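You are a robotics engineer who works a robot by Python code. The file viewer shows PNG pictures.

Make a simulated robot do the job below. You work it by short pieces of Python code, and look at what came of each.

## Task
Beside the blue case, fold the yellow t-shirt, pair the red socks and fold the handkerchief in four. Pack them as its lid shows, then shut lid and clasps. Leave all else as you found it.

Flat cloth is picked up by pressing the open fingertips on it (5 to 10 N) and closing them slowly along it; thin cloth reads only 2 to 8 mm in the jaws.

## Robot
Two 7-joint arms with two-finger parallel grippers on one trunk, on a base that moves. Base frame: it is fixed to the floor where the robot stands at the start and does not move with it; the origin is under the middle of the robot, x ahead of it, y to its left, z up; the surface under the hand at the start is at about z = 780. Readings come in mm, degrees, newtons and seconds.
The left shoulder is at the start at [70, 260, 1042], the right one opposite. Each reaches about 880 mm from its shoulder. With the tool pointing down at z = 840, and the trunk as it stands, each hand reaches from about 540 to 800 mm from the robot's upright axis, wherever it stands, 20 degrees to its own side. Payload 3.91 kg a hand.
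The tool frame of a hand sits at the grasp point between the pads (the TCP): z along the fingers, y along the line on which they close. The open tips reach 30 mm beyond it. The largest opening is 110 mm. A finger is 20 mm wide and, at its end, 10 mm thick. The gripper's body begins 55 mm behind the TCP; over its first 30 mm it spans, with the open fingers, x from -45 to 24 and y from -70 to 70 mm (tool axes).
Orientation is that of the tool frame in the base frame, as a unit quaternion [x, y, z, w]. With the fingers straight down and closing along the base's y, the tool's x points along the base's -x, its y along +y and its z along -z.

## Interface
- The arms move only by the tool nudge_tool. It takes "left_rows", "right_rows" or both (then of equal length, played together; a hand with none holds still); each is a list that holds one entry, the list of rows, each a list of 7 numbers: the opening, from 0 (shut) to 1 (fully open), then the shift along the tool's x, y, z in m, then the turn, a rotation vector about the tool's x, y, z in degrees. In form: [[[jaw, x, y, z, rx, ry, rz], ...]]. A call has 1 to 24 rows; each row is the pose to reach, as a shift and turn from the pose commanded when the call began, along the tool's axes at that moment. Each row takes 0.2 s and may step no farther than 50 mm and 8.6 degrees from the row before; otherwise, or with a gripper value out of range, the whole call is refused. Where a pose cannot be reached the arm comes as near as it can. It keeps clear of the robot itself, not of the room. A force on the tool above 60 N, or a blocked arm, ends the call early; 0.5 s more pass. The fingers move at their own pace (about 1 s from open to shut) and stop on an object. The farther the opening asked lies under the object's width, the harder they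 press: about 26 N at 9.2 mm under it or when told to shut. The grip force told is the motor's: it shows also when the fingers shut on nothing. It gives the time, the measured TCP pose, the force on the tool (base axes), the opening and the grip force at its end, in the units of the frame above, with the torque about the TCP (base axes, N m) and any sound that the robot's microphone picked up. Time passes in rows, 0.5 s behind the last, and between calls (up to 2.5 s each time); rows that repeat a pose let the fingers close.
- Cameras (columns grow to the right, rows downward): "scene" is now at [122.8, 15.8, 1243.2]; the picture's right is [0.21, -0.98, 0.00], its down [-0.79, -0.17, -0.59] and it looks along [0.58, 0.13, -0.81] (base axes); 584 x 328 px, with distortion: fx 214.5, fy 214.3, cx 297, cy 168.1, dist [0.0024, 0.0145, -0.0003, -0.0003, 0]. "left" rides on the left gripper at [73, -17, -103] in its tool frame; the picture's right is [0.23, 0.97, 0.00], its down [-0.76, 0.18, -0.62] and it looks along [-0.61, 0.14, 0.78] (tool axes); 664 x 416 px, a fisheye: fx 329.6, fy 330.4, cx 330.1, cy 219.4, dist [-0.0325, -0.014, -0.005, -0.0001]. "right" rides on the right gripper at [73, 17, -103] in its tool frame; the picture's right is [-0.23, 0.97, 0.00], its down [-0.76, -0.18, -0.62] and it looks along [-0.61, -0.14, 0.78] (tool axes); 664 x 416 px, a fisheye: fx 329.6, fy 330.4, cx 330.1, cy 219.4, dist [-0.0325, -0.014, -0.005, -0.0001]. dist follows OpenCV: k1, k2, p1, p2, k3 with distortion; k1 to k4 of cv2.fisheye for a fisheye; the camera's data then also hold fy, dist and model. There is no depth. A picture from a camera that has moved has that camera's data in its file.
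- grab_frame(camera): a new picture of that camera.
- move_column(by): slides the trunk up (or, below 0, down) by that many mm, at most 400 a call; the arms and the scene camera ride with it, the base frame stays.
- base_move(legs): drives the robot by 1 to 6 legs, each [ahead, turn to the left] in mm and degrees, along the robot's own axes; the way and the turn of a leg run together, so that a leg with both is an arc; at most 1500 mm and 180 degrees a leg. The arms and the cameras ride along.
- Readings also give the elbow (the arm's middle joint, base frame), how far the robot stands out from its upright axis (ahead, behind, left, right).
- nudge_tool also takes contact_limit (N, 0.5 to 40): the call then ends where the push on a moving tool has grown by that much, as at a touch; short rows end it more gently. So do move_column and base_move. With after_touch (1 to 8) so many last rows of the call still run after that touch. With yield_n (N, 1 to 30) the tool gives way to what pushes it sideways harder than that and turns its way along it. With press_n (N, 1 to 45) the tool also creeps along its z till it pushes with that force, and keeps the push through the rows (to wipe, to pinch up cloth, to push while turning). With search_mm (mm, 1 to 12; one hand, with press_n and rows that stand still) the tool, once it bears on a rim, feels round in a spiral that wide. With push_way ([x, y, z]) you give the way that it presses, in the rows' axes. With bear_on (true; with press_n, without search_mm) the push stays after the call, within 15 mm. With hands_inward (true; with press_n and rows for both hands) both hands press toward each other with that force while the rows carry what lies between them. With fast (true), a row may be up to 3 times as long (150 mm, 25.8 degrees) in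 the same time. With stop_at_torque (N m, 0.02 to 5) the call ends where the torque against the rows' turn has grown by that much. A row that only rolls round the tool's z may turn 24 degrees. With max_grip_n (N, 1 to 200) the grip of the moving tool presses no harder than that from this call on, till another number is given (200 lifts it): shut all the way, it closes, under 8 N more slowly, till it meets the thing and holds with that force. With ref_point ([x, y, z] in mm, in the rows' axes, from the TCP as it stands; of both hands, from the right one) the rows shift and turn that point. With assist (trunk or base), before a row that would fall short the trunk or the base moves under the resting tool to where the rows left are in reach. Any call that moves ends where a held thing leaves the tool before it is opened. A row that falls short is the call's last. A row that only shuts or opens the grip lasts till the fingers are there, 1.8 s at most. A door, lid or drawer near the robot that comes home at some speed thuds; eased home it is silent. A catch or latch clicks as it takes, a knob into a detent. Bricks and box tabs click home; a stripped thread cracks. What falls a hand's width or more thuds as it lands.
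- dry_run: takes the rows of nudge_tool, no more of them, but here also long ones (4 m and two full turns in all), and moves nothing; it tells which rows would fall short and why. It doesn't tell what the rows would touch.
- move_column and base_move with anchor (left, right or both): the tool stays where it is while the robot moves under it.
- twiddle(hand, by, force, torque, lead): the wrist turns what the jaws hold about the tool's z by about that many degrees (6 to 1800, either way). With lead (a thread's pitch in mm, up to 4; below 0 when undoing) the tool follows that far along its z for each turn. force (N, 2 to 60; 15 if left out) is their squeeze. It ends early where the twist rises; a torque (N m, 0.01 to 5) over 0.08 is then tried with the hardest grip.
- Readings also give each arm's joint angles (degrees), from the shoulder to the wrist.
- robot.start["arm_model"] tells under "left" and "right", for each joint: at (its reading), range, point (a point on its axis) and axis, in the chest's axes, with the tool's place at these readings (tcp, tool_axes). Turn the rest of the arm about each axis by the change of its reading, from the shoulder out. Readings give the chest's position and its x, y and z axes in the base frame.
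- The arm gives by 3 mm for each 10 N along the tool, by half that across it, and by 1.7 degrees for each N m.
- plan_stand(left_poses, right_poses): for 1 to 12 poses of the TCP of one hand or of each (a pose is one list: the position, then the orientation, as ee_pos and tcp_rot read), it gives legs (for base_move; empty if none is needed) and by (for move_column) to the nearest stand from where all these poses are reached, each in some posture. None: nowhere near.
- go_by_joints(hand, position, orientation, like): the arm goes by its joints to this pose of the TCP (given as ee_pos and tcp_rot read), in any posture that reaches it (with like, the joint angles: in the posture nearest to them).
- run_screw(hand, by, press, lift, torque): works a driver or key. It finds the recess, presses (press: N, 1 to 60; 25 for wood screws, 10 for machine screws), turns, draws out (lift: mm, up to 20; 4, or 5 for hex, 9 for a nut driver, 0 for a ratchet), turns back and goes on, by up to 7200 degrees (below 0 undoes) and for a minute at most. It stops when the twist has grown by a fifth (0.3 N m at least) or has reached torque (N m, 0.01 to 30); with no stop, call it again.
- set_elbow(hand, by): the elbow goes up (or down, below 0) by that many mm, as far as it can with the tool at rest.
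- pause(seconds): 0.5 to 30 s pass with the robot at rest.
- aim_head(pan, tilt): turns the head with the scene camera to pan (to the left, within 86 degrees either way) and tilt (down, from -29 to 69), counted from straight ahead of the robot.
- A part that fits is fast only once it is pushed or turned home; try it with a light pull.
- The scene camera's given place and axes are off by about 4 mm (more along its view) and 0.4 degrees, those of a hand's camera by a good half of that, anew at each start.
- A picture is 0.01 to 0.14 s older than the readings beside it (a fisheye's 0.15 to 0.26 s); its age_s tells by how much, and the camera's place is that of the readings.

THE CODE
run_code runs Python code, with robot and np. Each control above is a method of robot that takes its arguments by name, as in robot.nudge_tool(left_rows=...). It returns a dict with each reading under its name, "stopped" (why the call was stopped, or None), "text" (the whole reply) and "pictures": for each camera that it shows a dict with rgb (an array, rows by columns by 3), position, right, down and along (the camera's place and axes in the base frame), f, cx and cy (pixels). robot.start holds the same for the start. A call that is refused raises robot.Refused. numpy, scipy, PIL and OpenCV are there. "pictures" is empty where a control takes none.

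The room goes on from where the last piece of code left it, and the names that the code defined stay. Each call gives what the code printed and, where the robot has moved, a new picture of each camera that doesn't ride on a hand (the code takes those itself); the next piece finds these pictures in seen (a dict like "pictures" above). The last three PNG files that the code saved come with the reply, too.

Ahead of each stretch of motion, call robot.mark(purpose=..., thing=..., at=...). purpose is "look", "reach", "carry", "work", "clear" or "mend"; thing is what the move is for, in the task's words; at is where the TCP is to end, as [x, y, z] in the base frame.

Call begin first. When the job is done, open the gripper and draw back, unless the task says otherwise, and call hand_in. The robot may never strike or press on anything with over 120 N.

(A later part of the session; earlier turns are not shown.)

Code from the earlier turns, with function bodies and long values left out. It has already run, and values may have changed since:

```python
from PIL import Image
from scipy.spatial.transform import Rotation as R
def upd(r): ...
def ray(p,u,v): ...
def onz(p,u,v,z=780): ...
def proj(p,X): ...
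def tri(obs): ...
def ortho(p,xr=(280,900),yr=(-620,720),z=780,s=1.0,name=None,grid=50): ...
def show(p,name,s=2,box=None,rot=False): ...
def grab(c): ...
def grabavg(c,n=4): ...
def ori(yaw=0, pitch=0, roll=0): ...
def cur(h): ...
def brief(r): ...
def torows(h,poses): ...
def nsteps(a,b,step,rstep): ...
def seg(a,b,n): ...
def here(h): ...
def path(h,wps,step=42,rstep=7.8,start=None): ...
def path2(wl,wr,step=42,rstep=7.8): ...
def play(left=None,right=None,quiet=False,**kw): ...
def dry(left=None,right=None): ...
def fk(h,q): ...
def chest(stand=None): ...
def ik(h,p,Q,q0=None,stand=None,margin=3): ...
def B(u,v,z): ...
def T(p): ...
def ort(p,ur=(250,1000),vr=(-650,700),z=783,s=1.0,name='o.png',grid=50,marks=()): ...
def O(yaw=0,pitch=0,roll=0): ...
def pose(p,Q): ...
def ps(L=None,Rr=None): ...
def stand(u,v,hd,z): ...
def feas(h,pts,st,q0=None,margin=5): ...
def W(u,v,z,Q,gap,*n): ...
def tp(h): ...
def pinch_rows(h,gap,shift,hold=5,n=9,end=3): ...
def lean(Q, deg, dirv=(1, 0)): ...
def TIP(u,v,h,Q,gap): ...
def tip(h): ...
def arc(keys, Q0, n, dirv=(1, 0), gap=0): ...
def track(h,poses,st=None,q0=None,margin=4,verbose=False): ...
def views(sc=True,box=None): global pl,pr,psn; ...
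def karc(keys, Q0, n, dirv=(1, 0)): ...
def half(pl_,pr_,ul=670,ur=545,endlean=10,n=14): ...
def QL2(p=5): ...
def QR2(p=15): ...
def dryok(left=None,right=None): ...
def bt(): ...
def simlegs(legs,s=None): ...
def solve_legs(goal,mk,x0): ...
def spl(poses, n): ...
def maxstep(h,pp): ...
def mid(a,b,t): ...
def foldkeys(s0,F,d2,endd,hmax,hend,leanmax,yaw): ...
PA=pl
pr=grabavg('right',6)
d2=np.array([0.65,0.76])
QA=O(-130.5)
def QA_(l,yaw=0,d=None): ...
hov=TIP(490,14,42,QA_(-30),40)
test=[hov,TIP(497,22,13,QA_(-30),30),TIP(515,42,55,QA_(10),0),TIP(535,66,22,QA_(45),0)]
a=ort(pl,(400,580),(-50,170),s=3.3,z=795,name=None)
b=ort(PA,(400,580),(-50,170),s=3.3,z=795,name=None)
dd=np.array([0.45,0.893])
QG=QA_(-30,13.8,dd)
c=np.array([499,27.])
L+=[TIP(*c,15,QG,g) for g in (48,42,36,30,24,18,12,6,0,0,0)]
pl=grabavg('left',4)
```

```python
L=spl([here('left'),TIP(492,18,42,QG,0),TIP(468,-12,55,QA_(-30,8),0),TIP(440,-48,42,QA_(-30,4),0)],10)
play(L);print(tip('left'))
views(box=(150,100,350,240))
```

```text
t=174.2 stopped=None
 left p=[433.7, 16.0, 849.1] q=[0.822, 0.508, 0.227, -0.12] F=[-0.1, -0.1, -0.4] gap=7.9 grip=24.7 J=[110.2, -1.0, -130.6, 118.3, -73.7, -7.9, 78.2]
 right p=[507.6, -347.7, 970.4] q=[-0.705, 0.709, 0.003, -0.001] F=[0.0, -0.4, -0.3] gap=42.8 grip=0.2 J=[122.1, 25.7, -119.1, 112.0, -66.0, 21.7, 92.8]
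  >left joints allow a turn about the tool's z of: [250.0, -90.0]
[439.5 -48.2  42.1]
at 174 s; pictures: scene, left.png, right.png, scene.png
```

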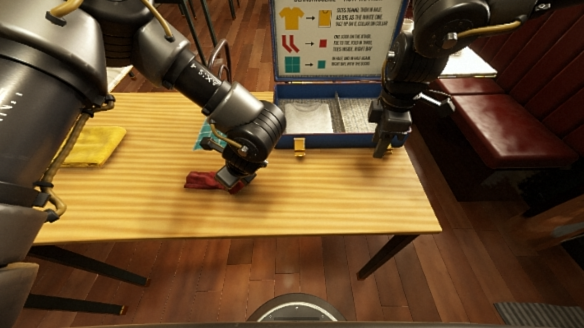

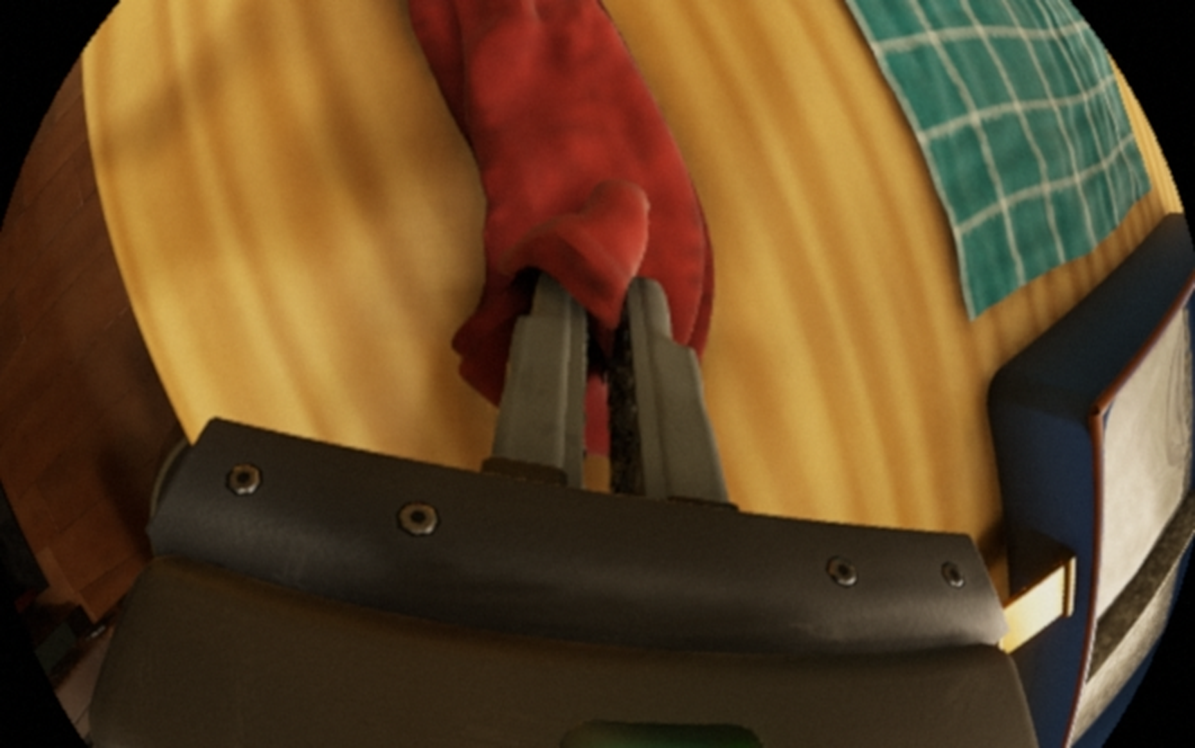

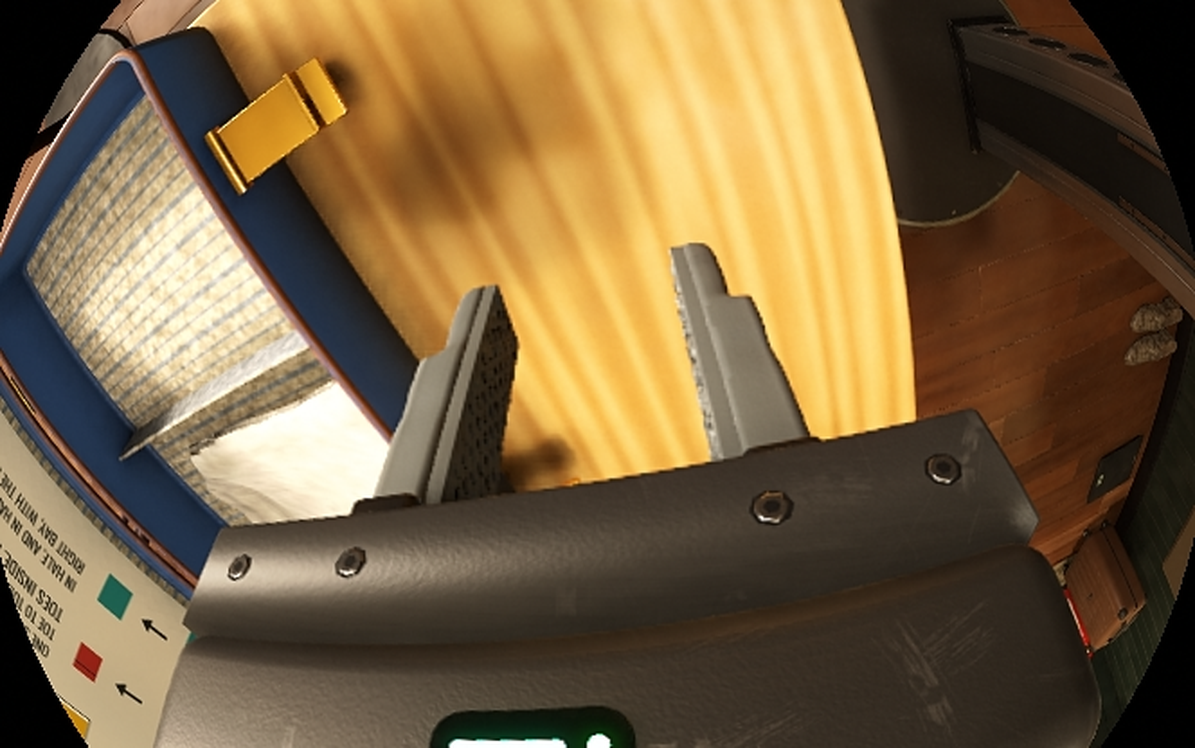

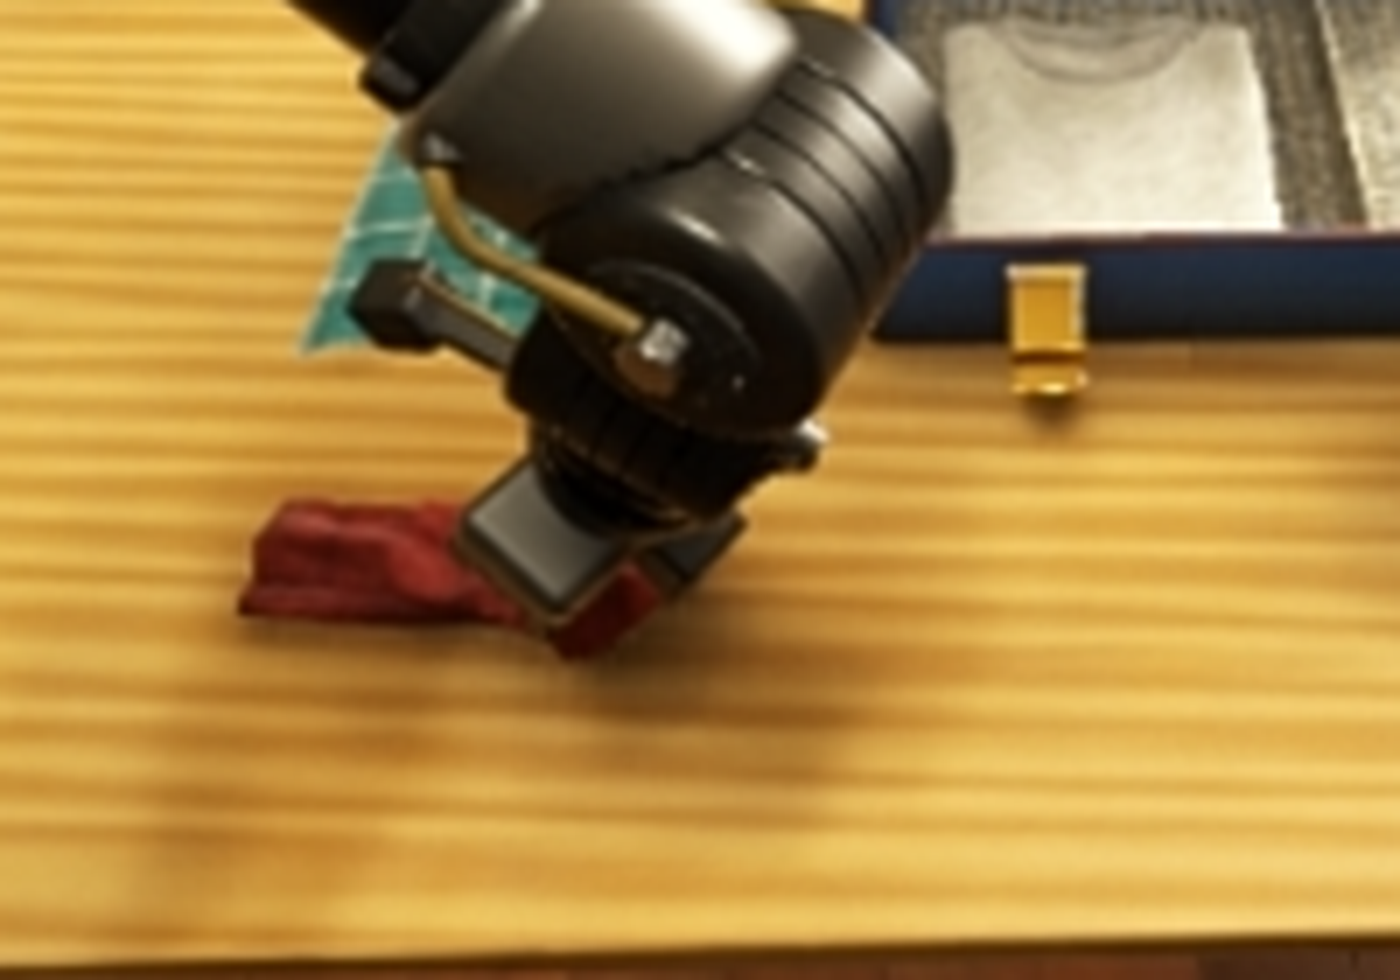

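```python
QH=QA_(-30,4)
L=spl([here('left'),TIP(428,-68,28,QH,0),TIP(422,-80,15,QH,0)],5)+[TIP(422,-80,15,QH,g) for g in (14,20,22)]
play(L,quiet=True)
pl=grabavg('left',4);show(pl,'left.png',3.5,box=(130,0,530,280));PA=pl
L=[TIP(421,-81,19,QH,22),TIP(420,-82,22.5,QH,22)]
play(L)
pl=grabavg('left',4);show(pl,'right.png',3.5,box=(130,0,530,280));PB=pl
```

```text
t=182.8 stopped=None
 left p=[420.4, -20.5, 830.1] q=[0.821, 0.509, 0.229, -0.12] F=[-0.2, 0.2, -0.2] gap=20.2 grip=0.1 J=[107.1, -6.9, -129.3, 116.9, -75.3, -7.6, 83.9]
 right p=[507.5, -347.5, 970.5] q=[-0.705, 0.709, 0.003, -0.001] F=[-0.2, -0.4, 0.1] gap=42.8 grip=0.1 J=[122.1, 25.7, -119.1, 112.0, -66.0, 21.7, 92.8]
  >left joints allow a turn about the tool's z of: [260.0, -90.0]
at 183 s; pictures: scene, left.png, right.png
```

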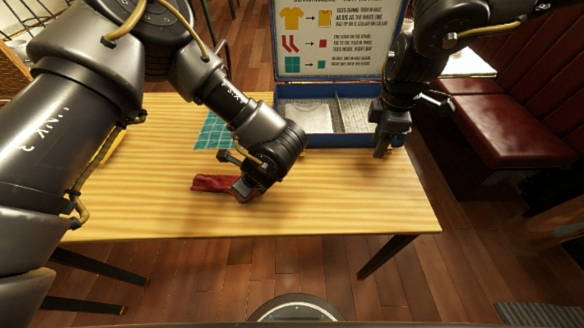

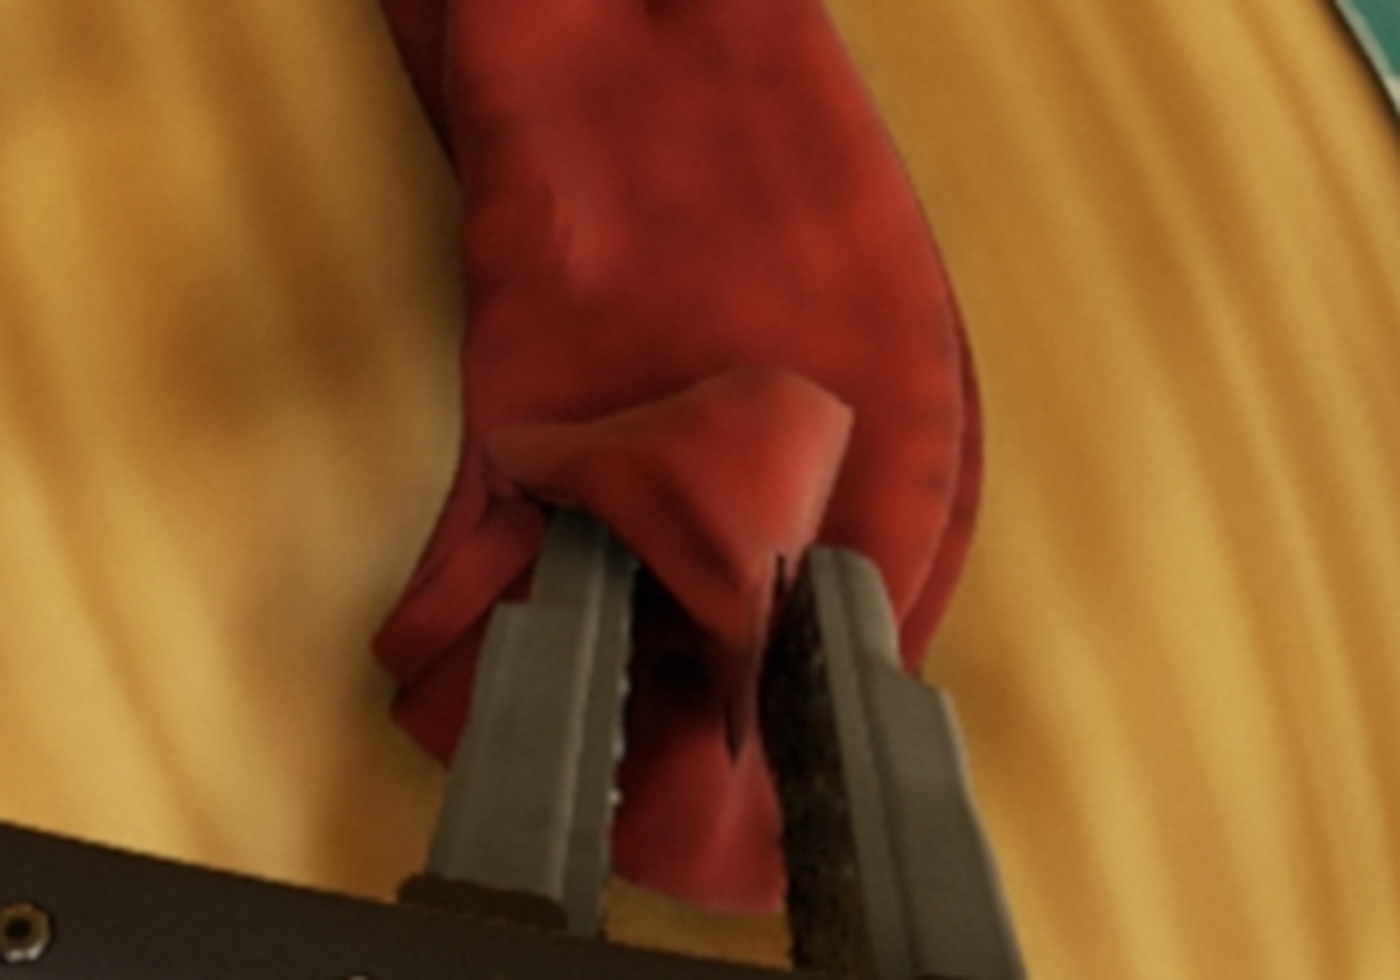

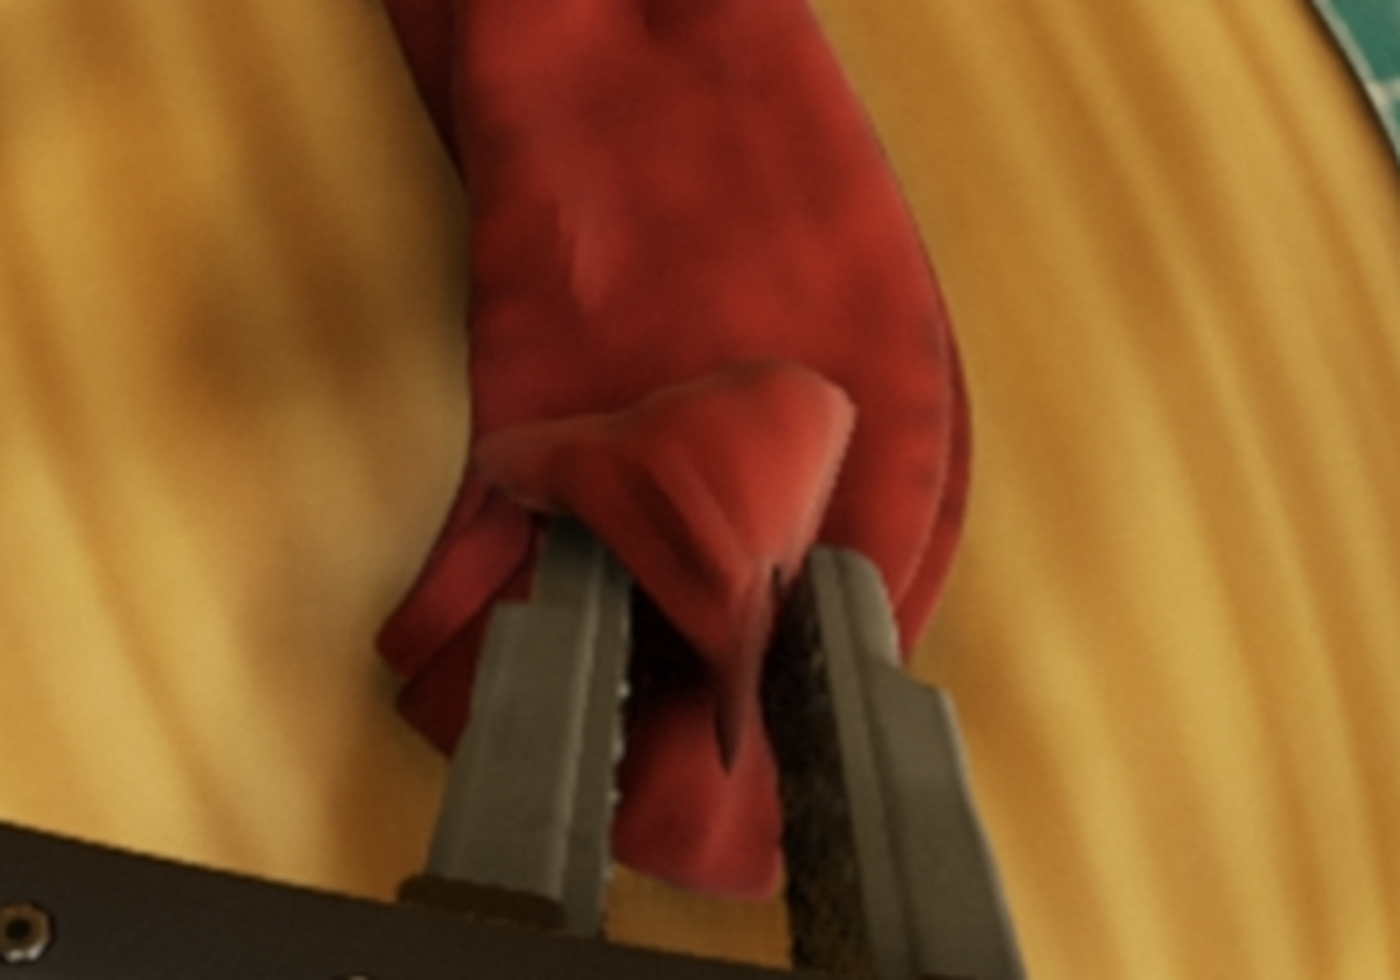

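```python
L=[TIP(420,-82,22.5,QH,g) for g in (14,7,0,0,0)]
r=play(L)
L=spl([here('left'),TIP(414,-90,48,QH,0),TIP(402,-106,72,QH,0)],6)
play(L)
views(box=(150,100,350,240));show(pl,'left.png',3.5,box=(130,0,530,280))
```

```text
t=184.6 stopped=None
 left p=[419.9, -20.6, 828.9] q=[0.822, 0.507, 0.23, -0.119] F=[-0.1, 0.2, 0.0] gap=7.6 grip=24.2 J=[107.2, -7.4, -130.1, 116.9, -74.4, -7.8, 84.0]
 right p=[507.5, -347.4, 970.5] q=[-0.705, 0.709, 0.003, -0.001] F=[-0.6, -0.5, 0.1] gap=42.8 grip=0.0 J=[122.0, 25.7, -119.2, 112.0, -66.0, 21.5, 92.8]
  >left joints allow a turn about the tool's z of: [260.0, -90.0]
t=186.3 stopped=None
 left p=[406.8, -47.2, 879.7] q=[0.822, 0.507, 0.23, -0.119] F=[0.1, -0.2, -0.3] gap=7.6 grip=23.8 J=[116.2, -10.8, -126.5, 120.9, -72.2, 0.6, 87.7]
 right p=[507.4, -347.6, 970.5] q=[-0.705, 0.709, 0.003, -0.001] F=[-0.3, -0.7, 0.0] gap=42.8 grip=0.1 J=[121.9, 25.7, -119.2, 112.0, -66.0, 21.5, 92.8]
  >left joints allow a turn about the tool's z of: [260.0, -80.0]
at 186 s; pictures: scene, right.png, scene.png, left.png
```

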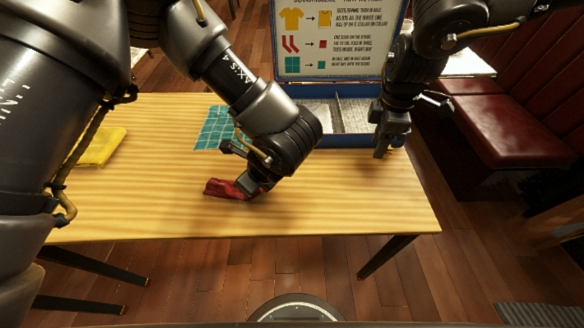

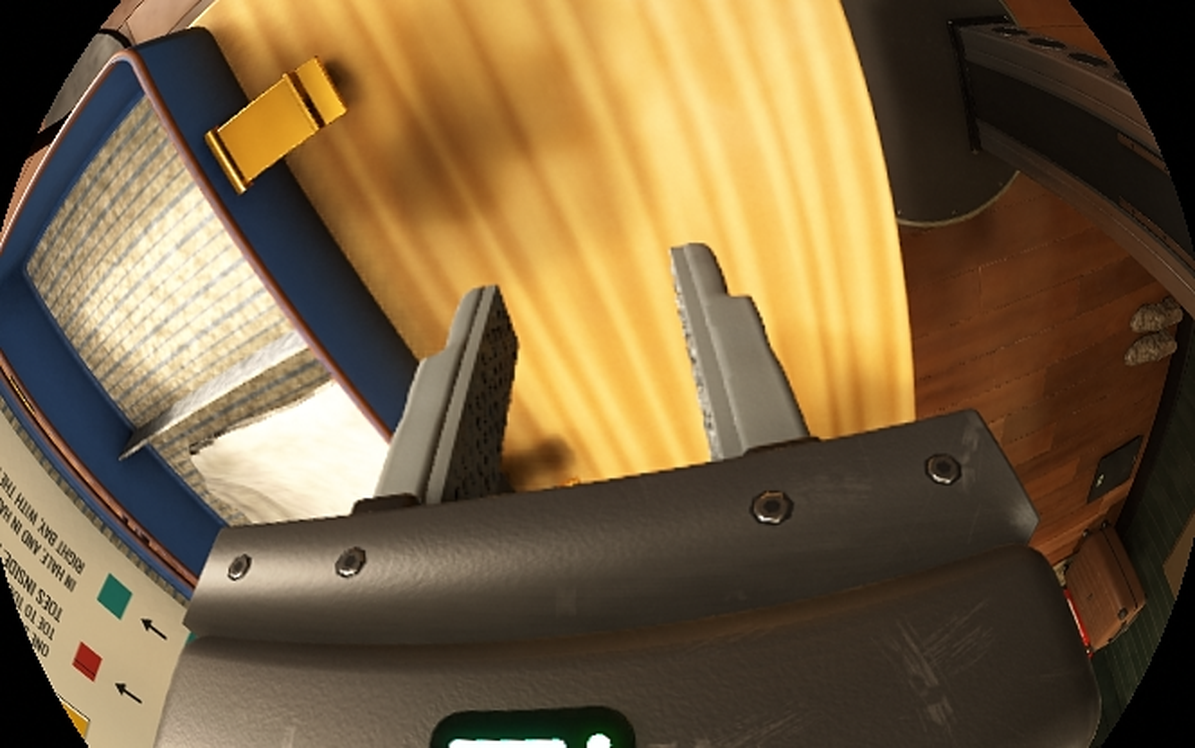

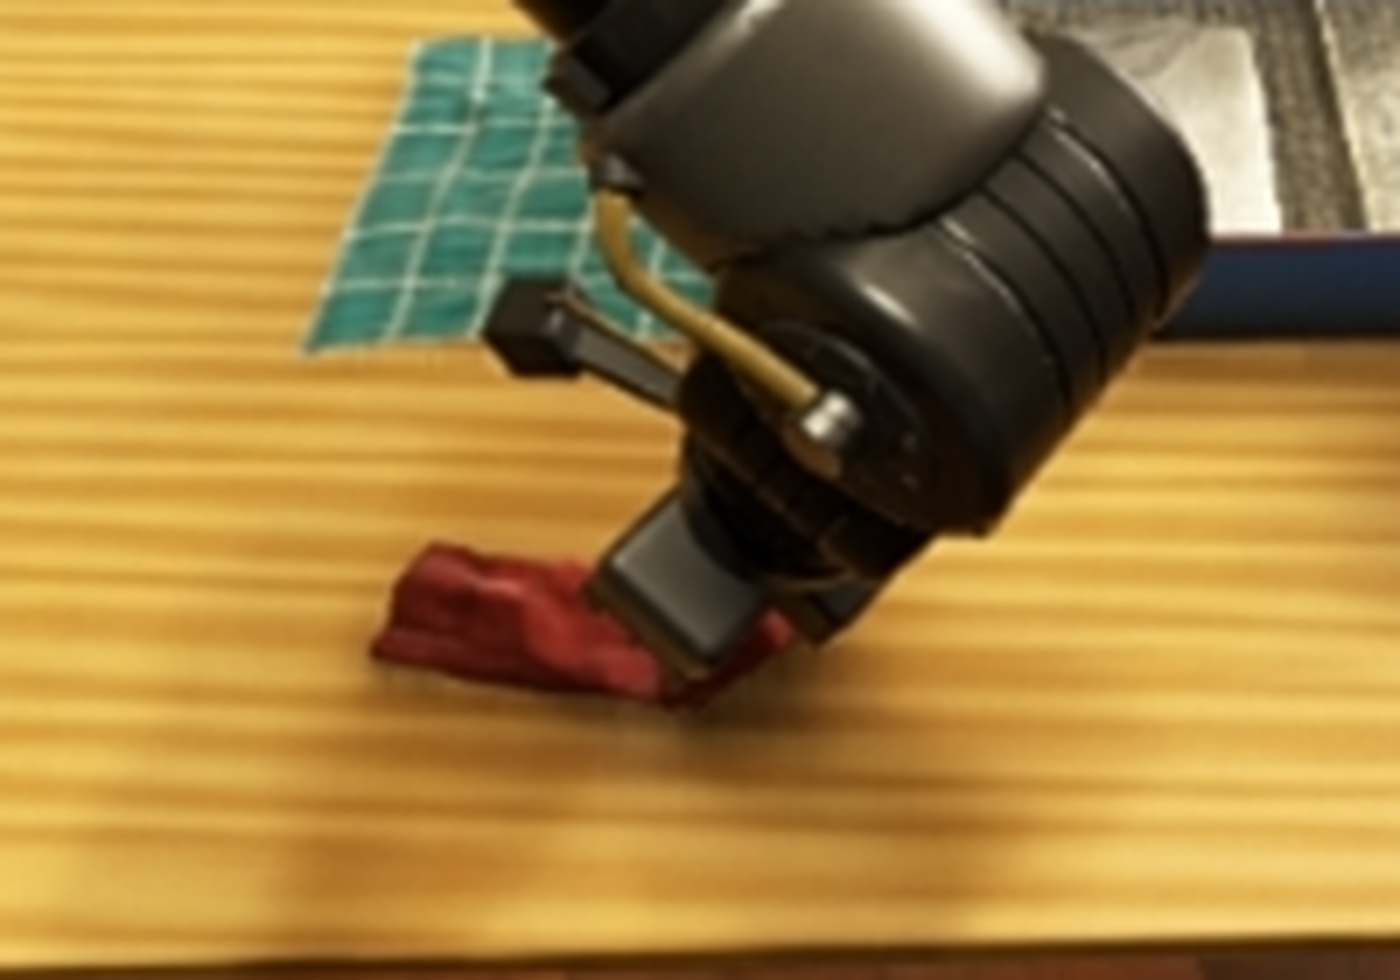

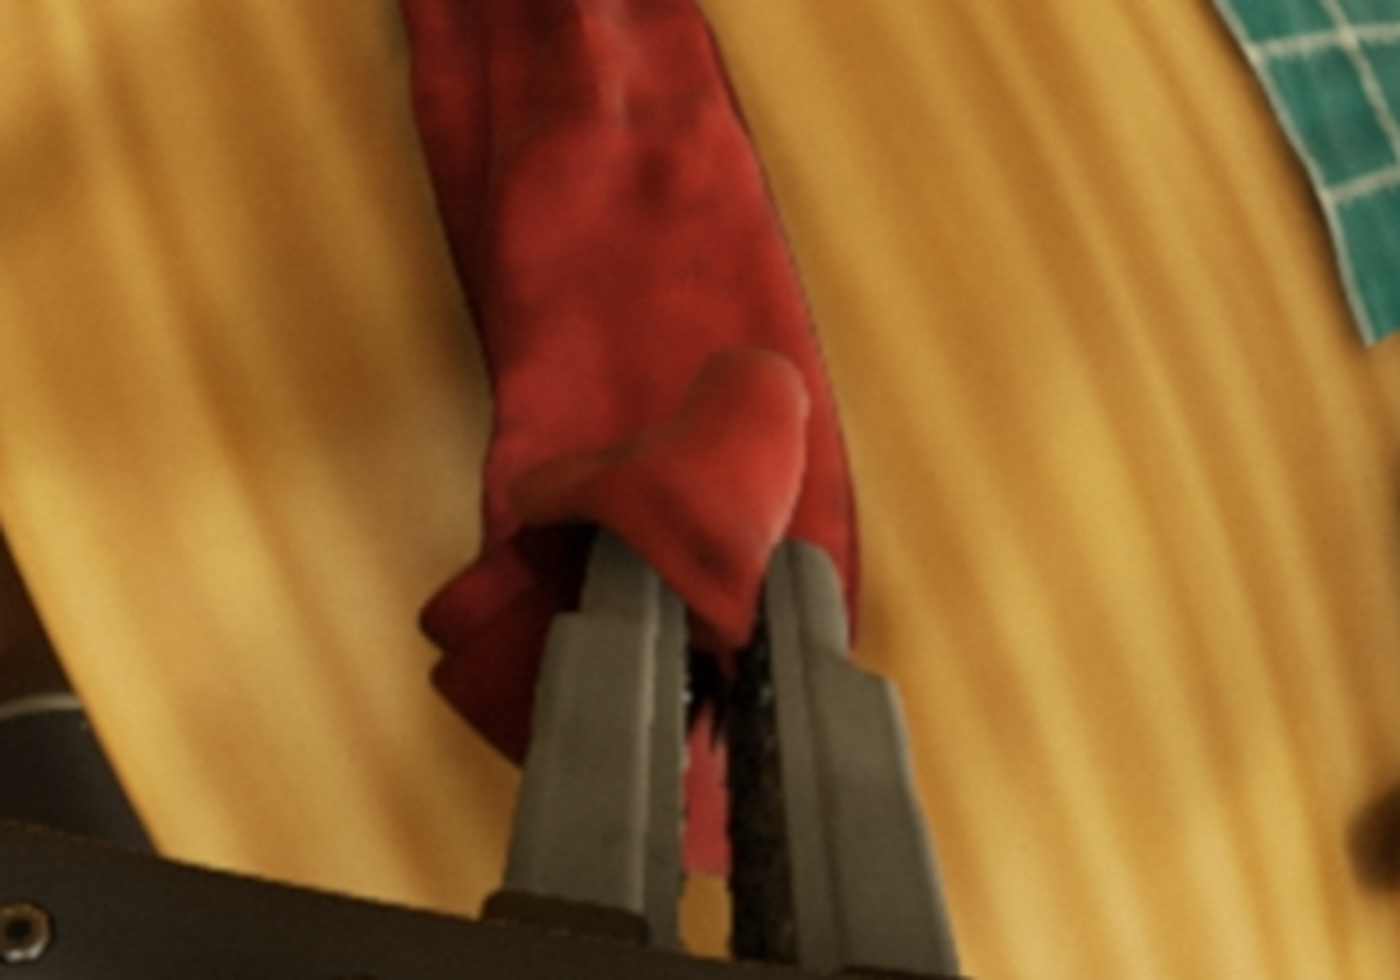

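```python
L=spl([here('left'),TIP(408,-98,85,QA_(0,4),0),TIP(418,-84,92,QA_(35,4),0)],11)
print(dryok(L),maxstep('left',L))
play(L)
pl=grabavg('left',4);psn=grabavg('scene',12);show(psn,'scene.png',12,box=(185,140,295,220));show(pl,'left.png',2)
```

```text
(True, '') (np.float64(7.0), np.float64(6.7))
t=189.2 stopped=None
 left p=[435.0, 4.3, 897.1] q=[0.81, 0.503, -0.265, 0.142] F=[-0.1, 0.0, 0.2] gap=7.6 grip=24.0 J=[106.2, 32.3, -121.0, 100.4, -46.0, 39.7, 39.6]
 right p=[507.4, -347.9, 970.5] q=[-0.705, 0.709, 0.003, -0.001] F=[-0.5, -0.5, 0.0] gap=42.8 grip=0.0 J=[121.9, 25.7, -119.2, 112.0, -65.9, 21.5, 92.8]
  >left joints allow a turn about the tool's z of: [220.0, -140.0]
at 191 s; pictures: scene, scene.png, left.png
```

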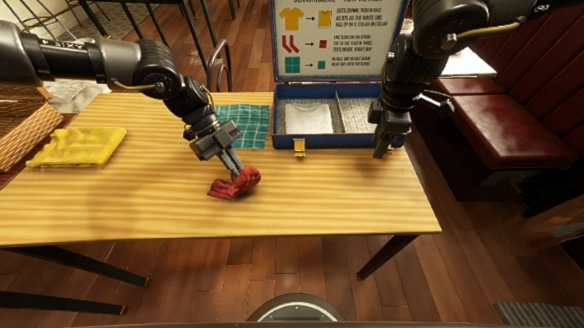

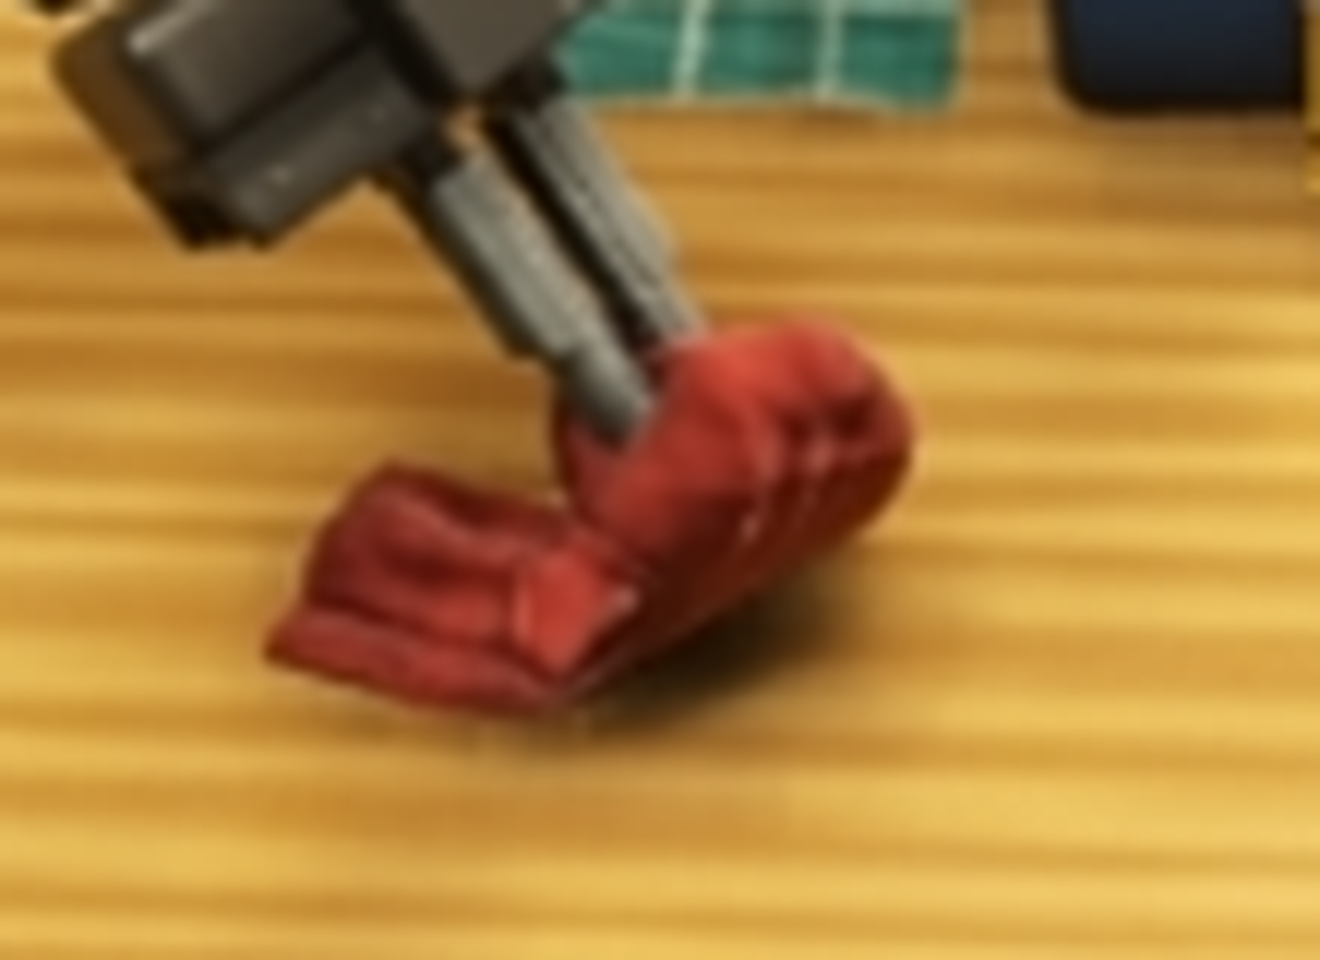

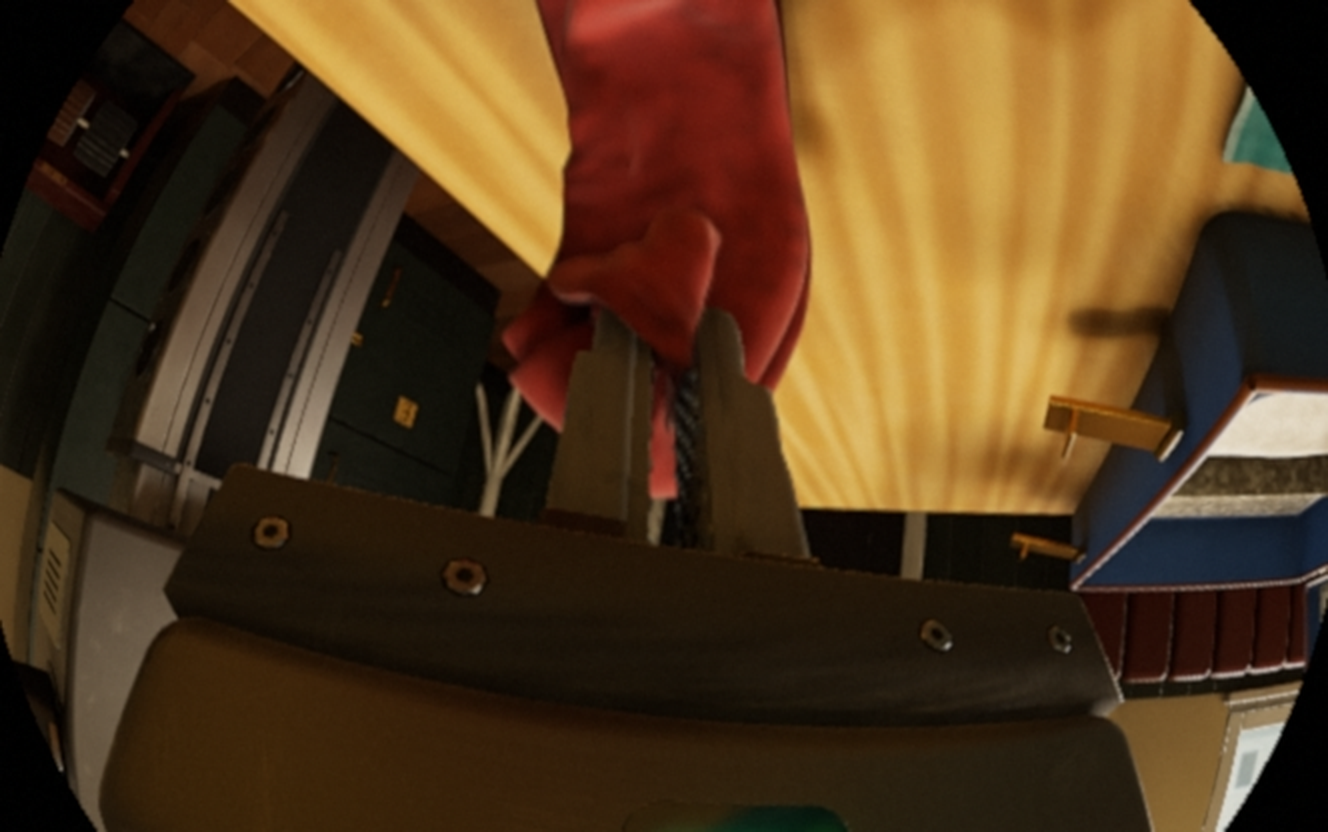

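```python
QH=QA_(-28,4)
L=spl([here('left'),TIP(432,-105,72,QA_(5,4),0),TIP(442,-128,36,QA_(-20,4),0),TIP(442,-138,16,QH,0)],12)
L+=[TIP(442,-138,16,QH,g) for g in (16,32,46)]
L+=spl([L[-1],TIP(444,-134,45,QA_(-18,10),46),TIP(455,-60,75,O(-105,8),30),TIP(462,-35,55,O(-92,15),14)],9)
print(dryok(L),maxstep('left',L))
play(L)
views(box=(170,120,330,230))
a=ort(pl,(320,560),(-240,80),s=2.3,z=792,name=None);b=ort(psn,(320,560),(-240,80),s=2.3,z=792,name=None)
Image.fromarray(np.hstack([a,b])).save('right.png')
```

```text
(True, '') (np.float64(39.6), np.float64(12.0))
Traceback (most recent call last):
  File "code61", line 7, in <module>
    play(L)
    ~~~~^^^
  File "code4", line 50, in play
    r=upd(robot.nudge_tool(**a,**kw))
          ~~~~~~~~~~~~~~~~^^^^^^^^^^
Refused: row 19 steps farther than a row can; nothing moved
at 193 s; pictures: scene
```

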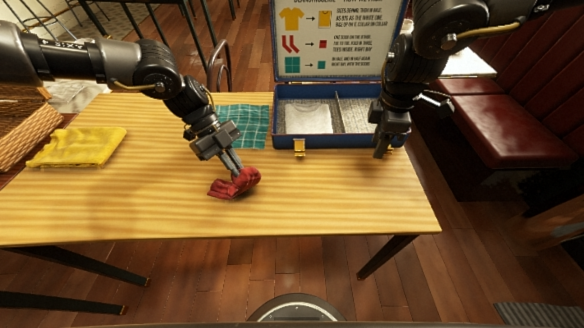

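```python
_play=play
def play(left=None,right=None,**kw):
    a=here('left');b=here('right');L=[];Rr=[]
    for i in range(len(left or right)):
        n=max(nsteps(a,left[i],47,8.1) if left else 1,nsteps(b,right[i],47,8.1) if right else 1)
        if left: L+=seg(a,left[i],n);a=left[i]
        if right: Rr+=seg(b,right[i],n);b=right[i]
    return _play(L or None,Rr or None,**kw)
play(L)
views(box=(170,120,330,230))
a=ort(pl,(320,560),(-240,80),s=2.3,z=792,name=None);b=ort(psn,(320,560),(-240,80),s=2.3,z=792,name=None)
Image.fromarray(np.hstack([a,b])).save('right.png')
```

```text
t=199.7 stopped=None
 left p=[460.3, 53.4, 864.5] q=[0.65, 0.749, -0.085, 0.097] F=[-0.2, -0.1, -0.5] gap=13.8 grip=0.1 J=[107.6, 34.6, -122.4, 108.4, -50.4, 11.8, 72.6]
 right p=[507.7, -347.3, 970.6] q=[-0.705, 0.709, 0.003, -0.001] F=[-0.4, -0.6, 0.4] gap=42.8 grip=0.0 J=[122.0, 25.7, -119.2, 112.0, -66.0, 21.6, 92.8]
  >left joints allow a turn about the tool's z of: [250.0, -100.0]
at 200 s; pictures: scene, left.png, scene.png, right.png
```

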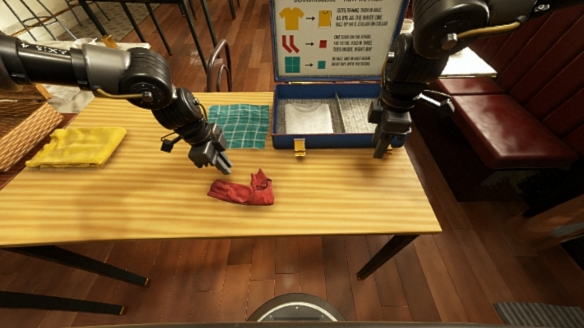

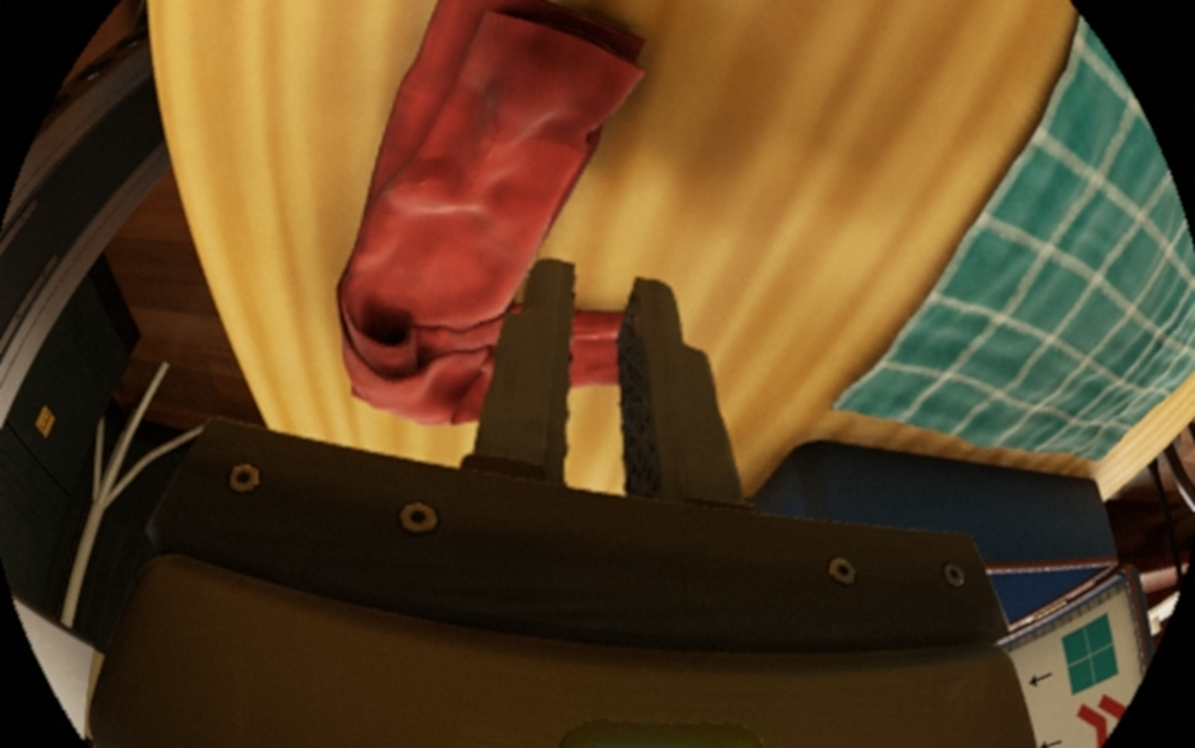

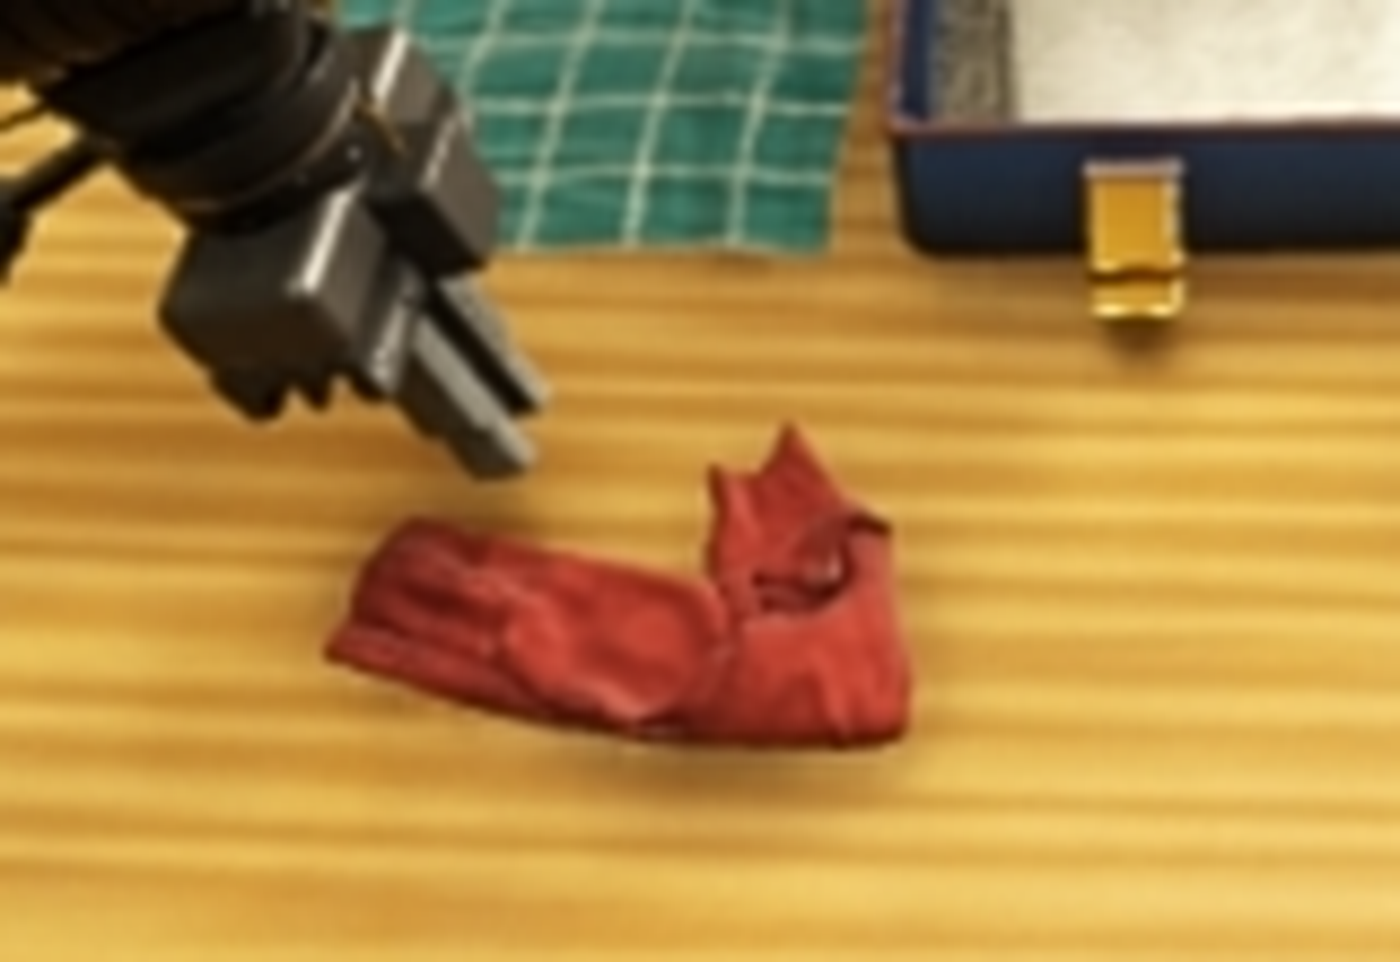

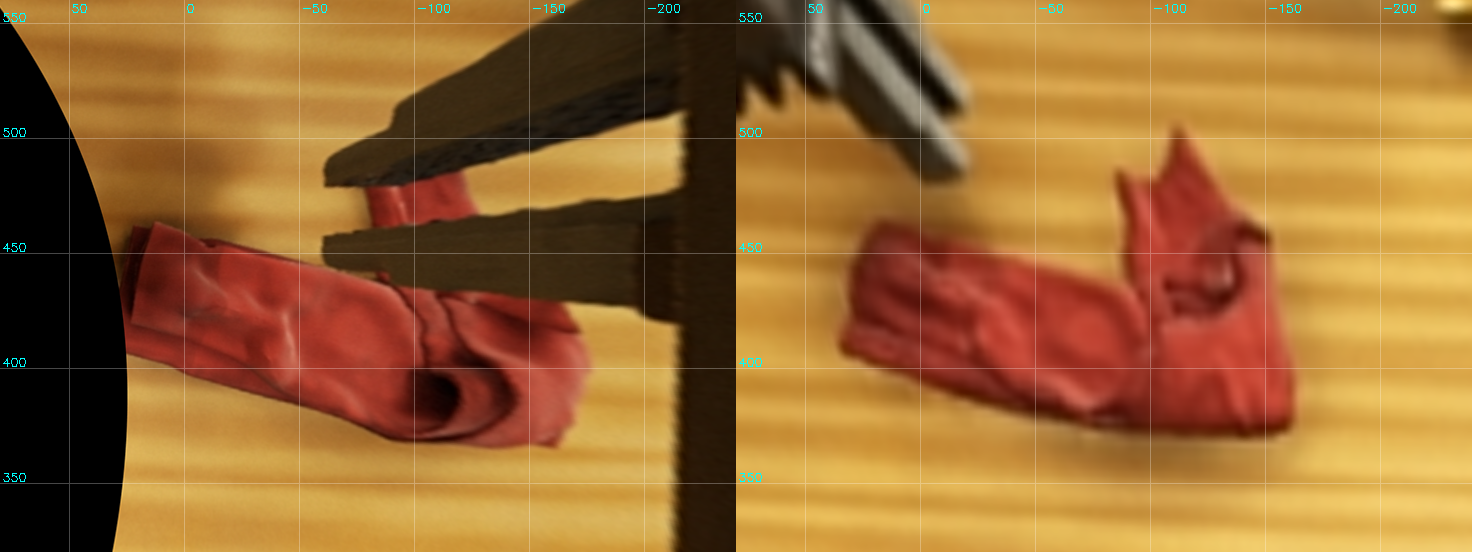

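```python
hov=TIP(425,-200,85,O(90,12),30)
Rr=path('right',[hov]);print(dryok(None,Rr))
robot.mark(purpose='mend',thing='feet of the red socks',at=[float(x) for x in hov[0]])
play(None,Rr)
pr=grabavg('right',5);show(pr,'right.png',2.2)
pl=grabavg('left',6);show(pl,'left.png',5,box=(160,100,420,280))
```

```text
(True, '')
t=201.3 stopped=None
 left p=[460.2, 54.1, 864.6] q=[0.651, 0.748, -0.085, 0.097] F=[-0.5, 0.0, 0.0] gap=13.8 grip=0.1 J=[107.8, 34.5, -122.4, 108.4, -50.5, 11.9, 72.6]
 right p=[453.3, -127.6, 894.6] q=[0.764, -0.638, -0.075, -0.066] F=[-0.7, -0.1, 0.1] gap=29.7 grip=0.1 J=[108.2, 2.2, -112.4, 101.0, -53.8, 11.9, 99.6]
  >right joints allow a turn about the tool's z of: [80.0, -280.0]
at 201 s; pictures: scene, right.png, left.png
```

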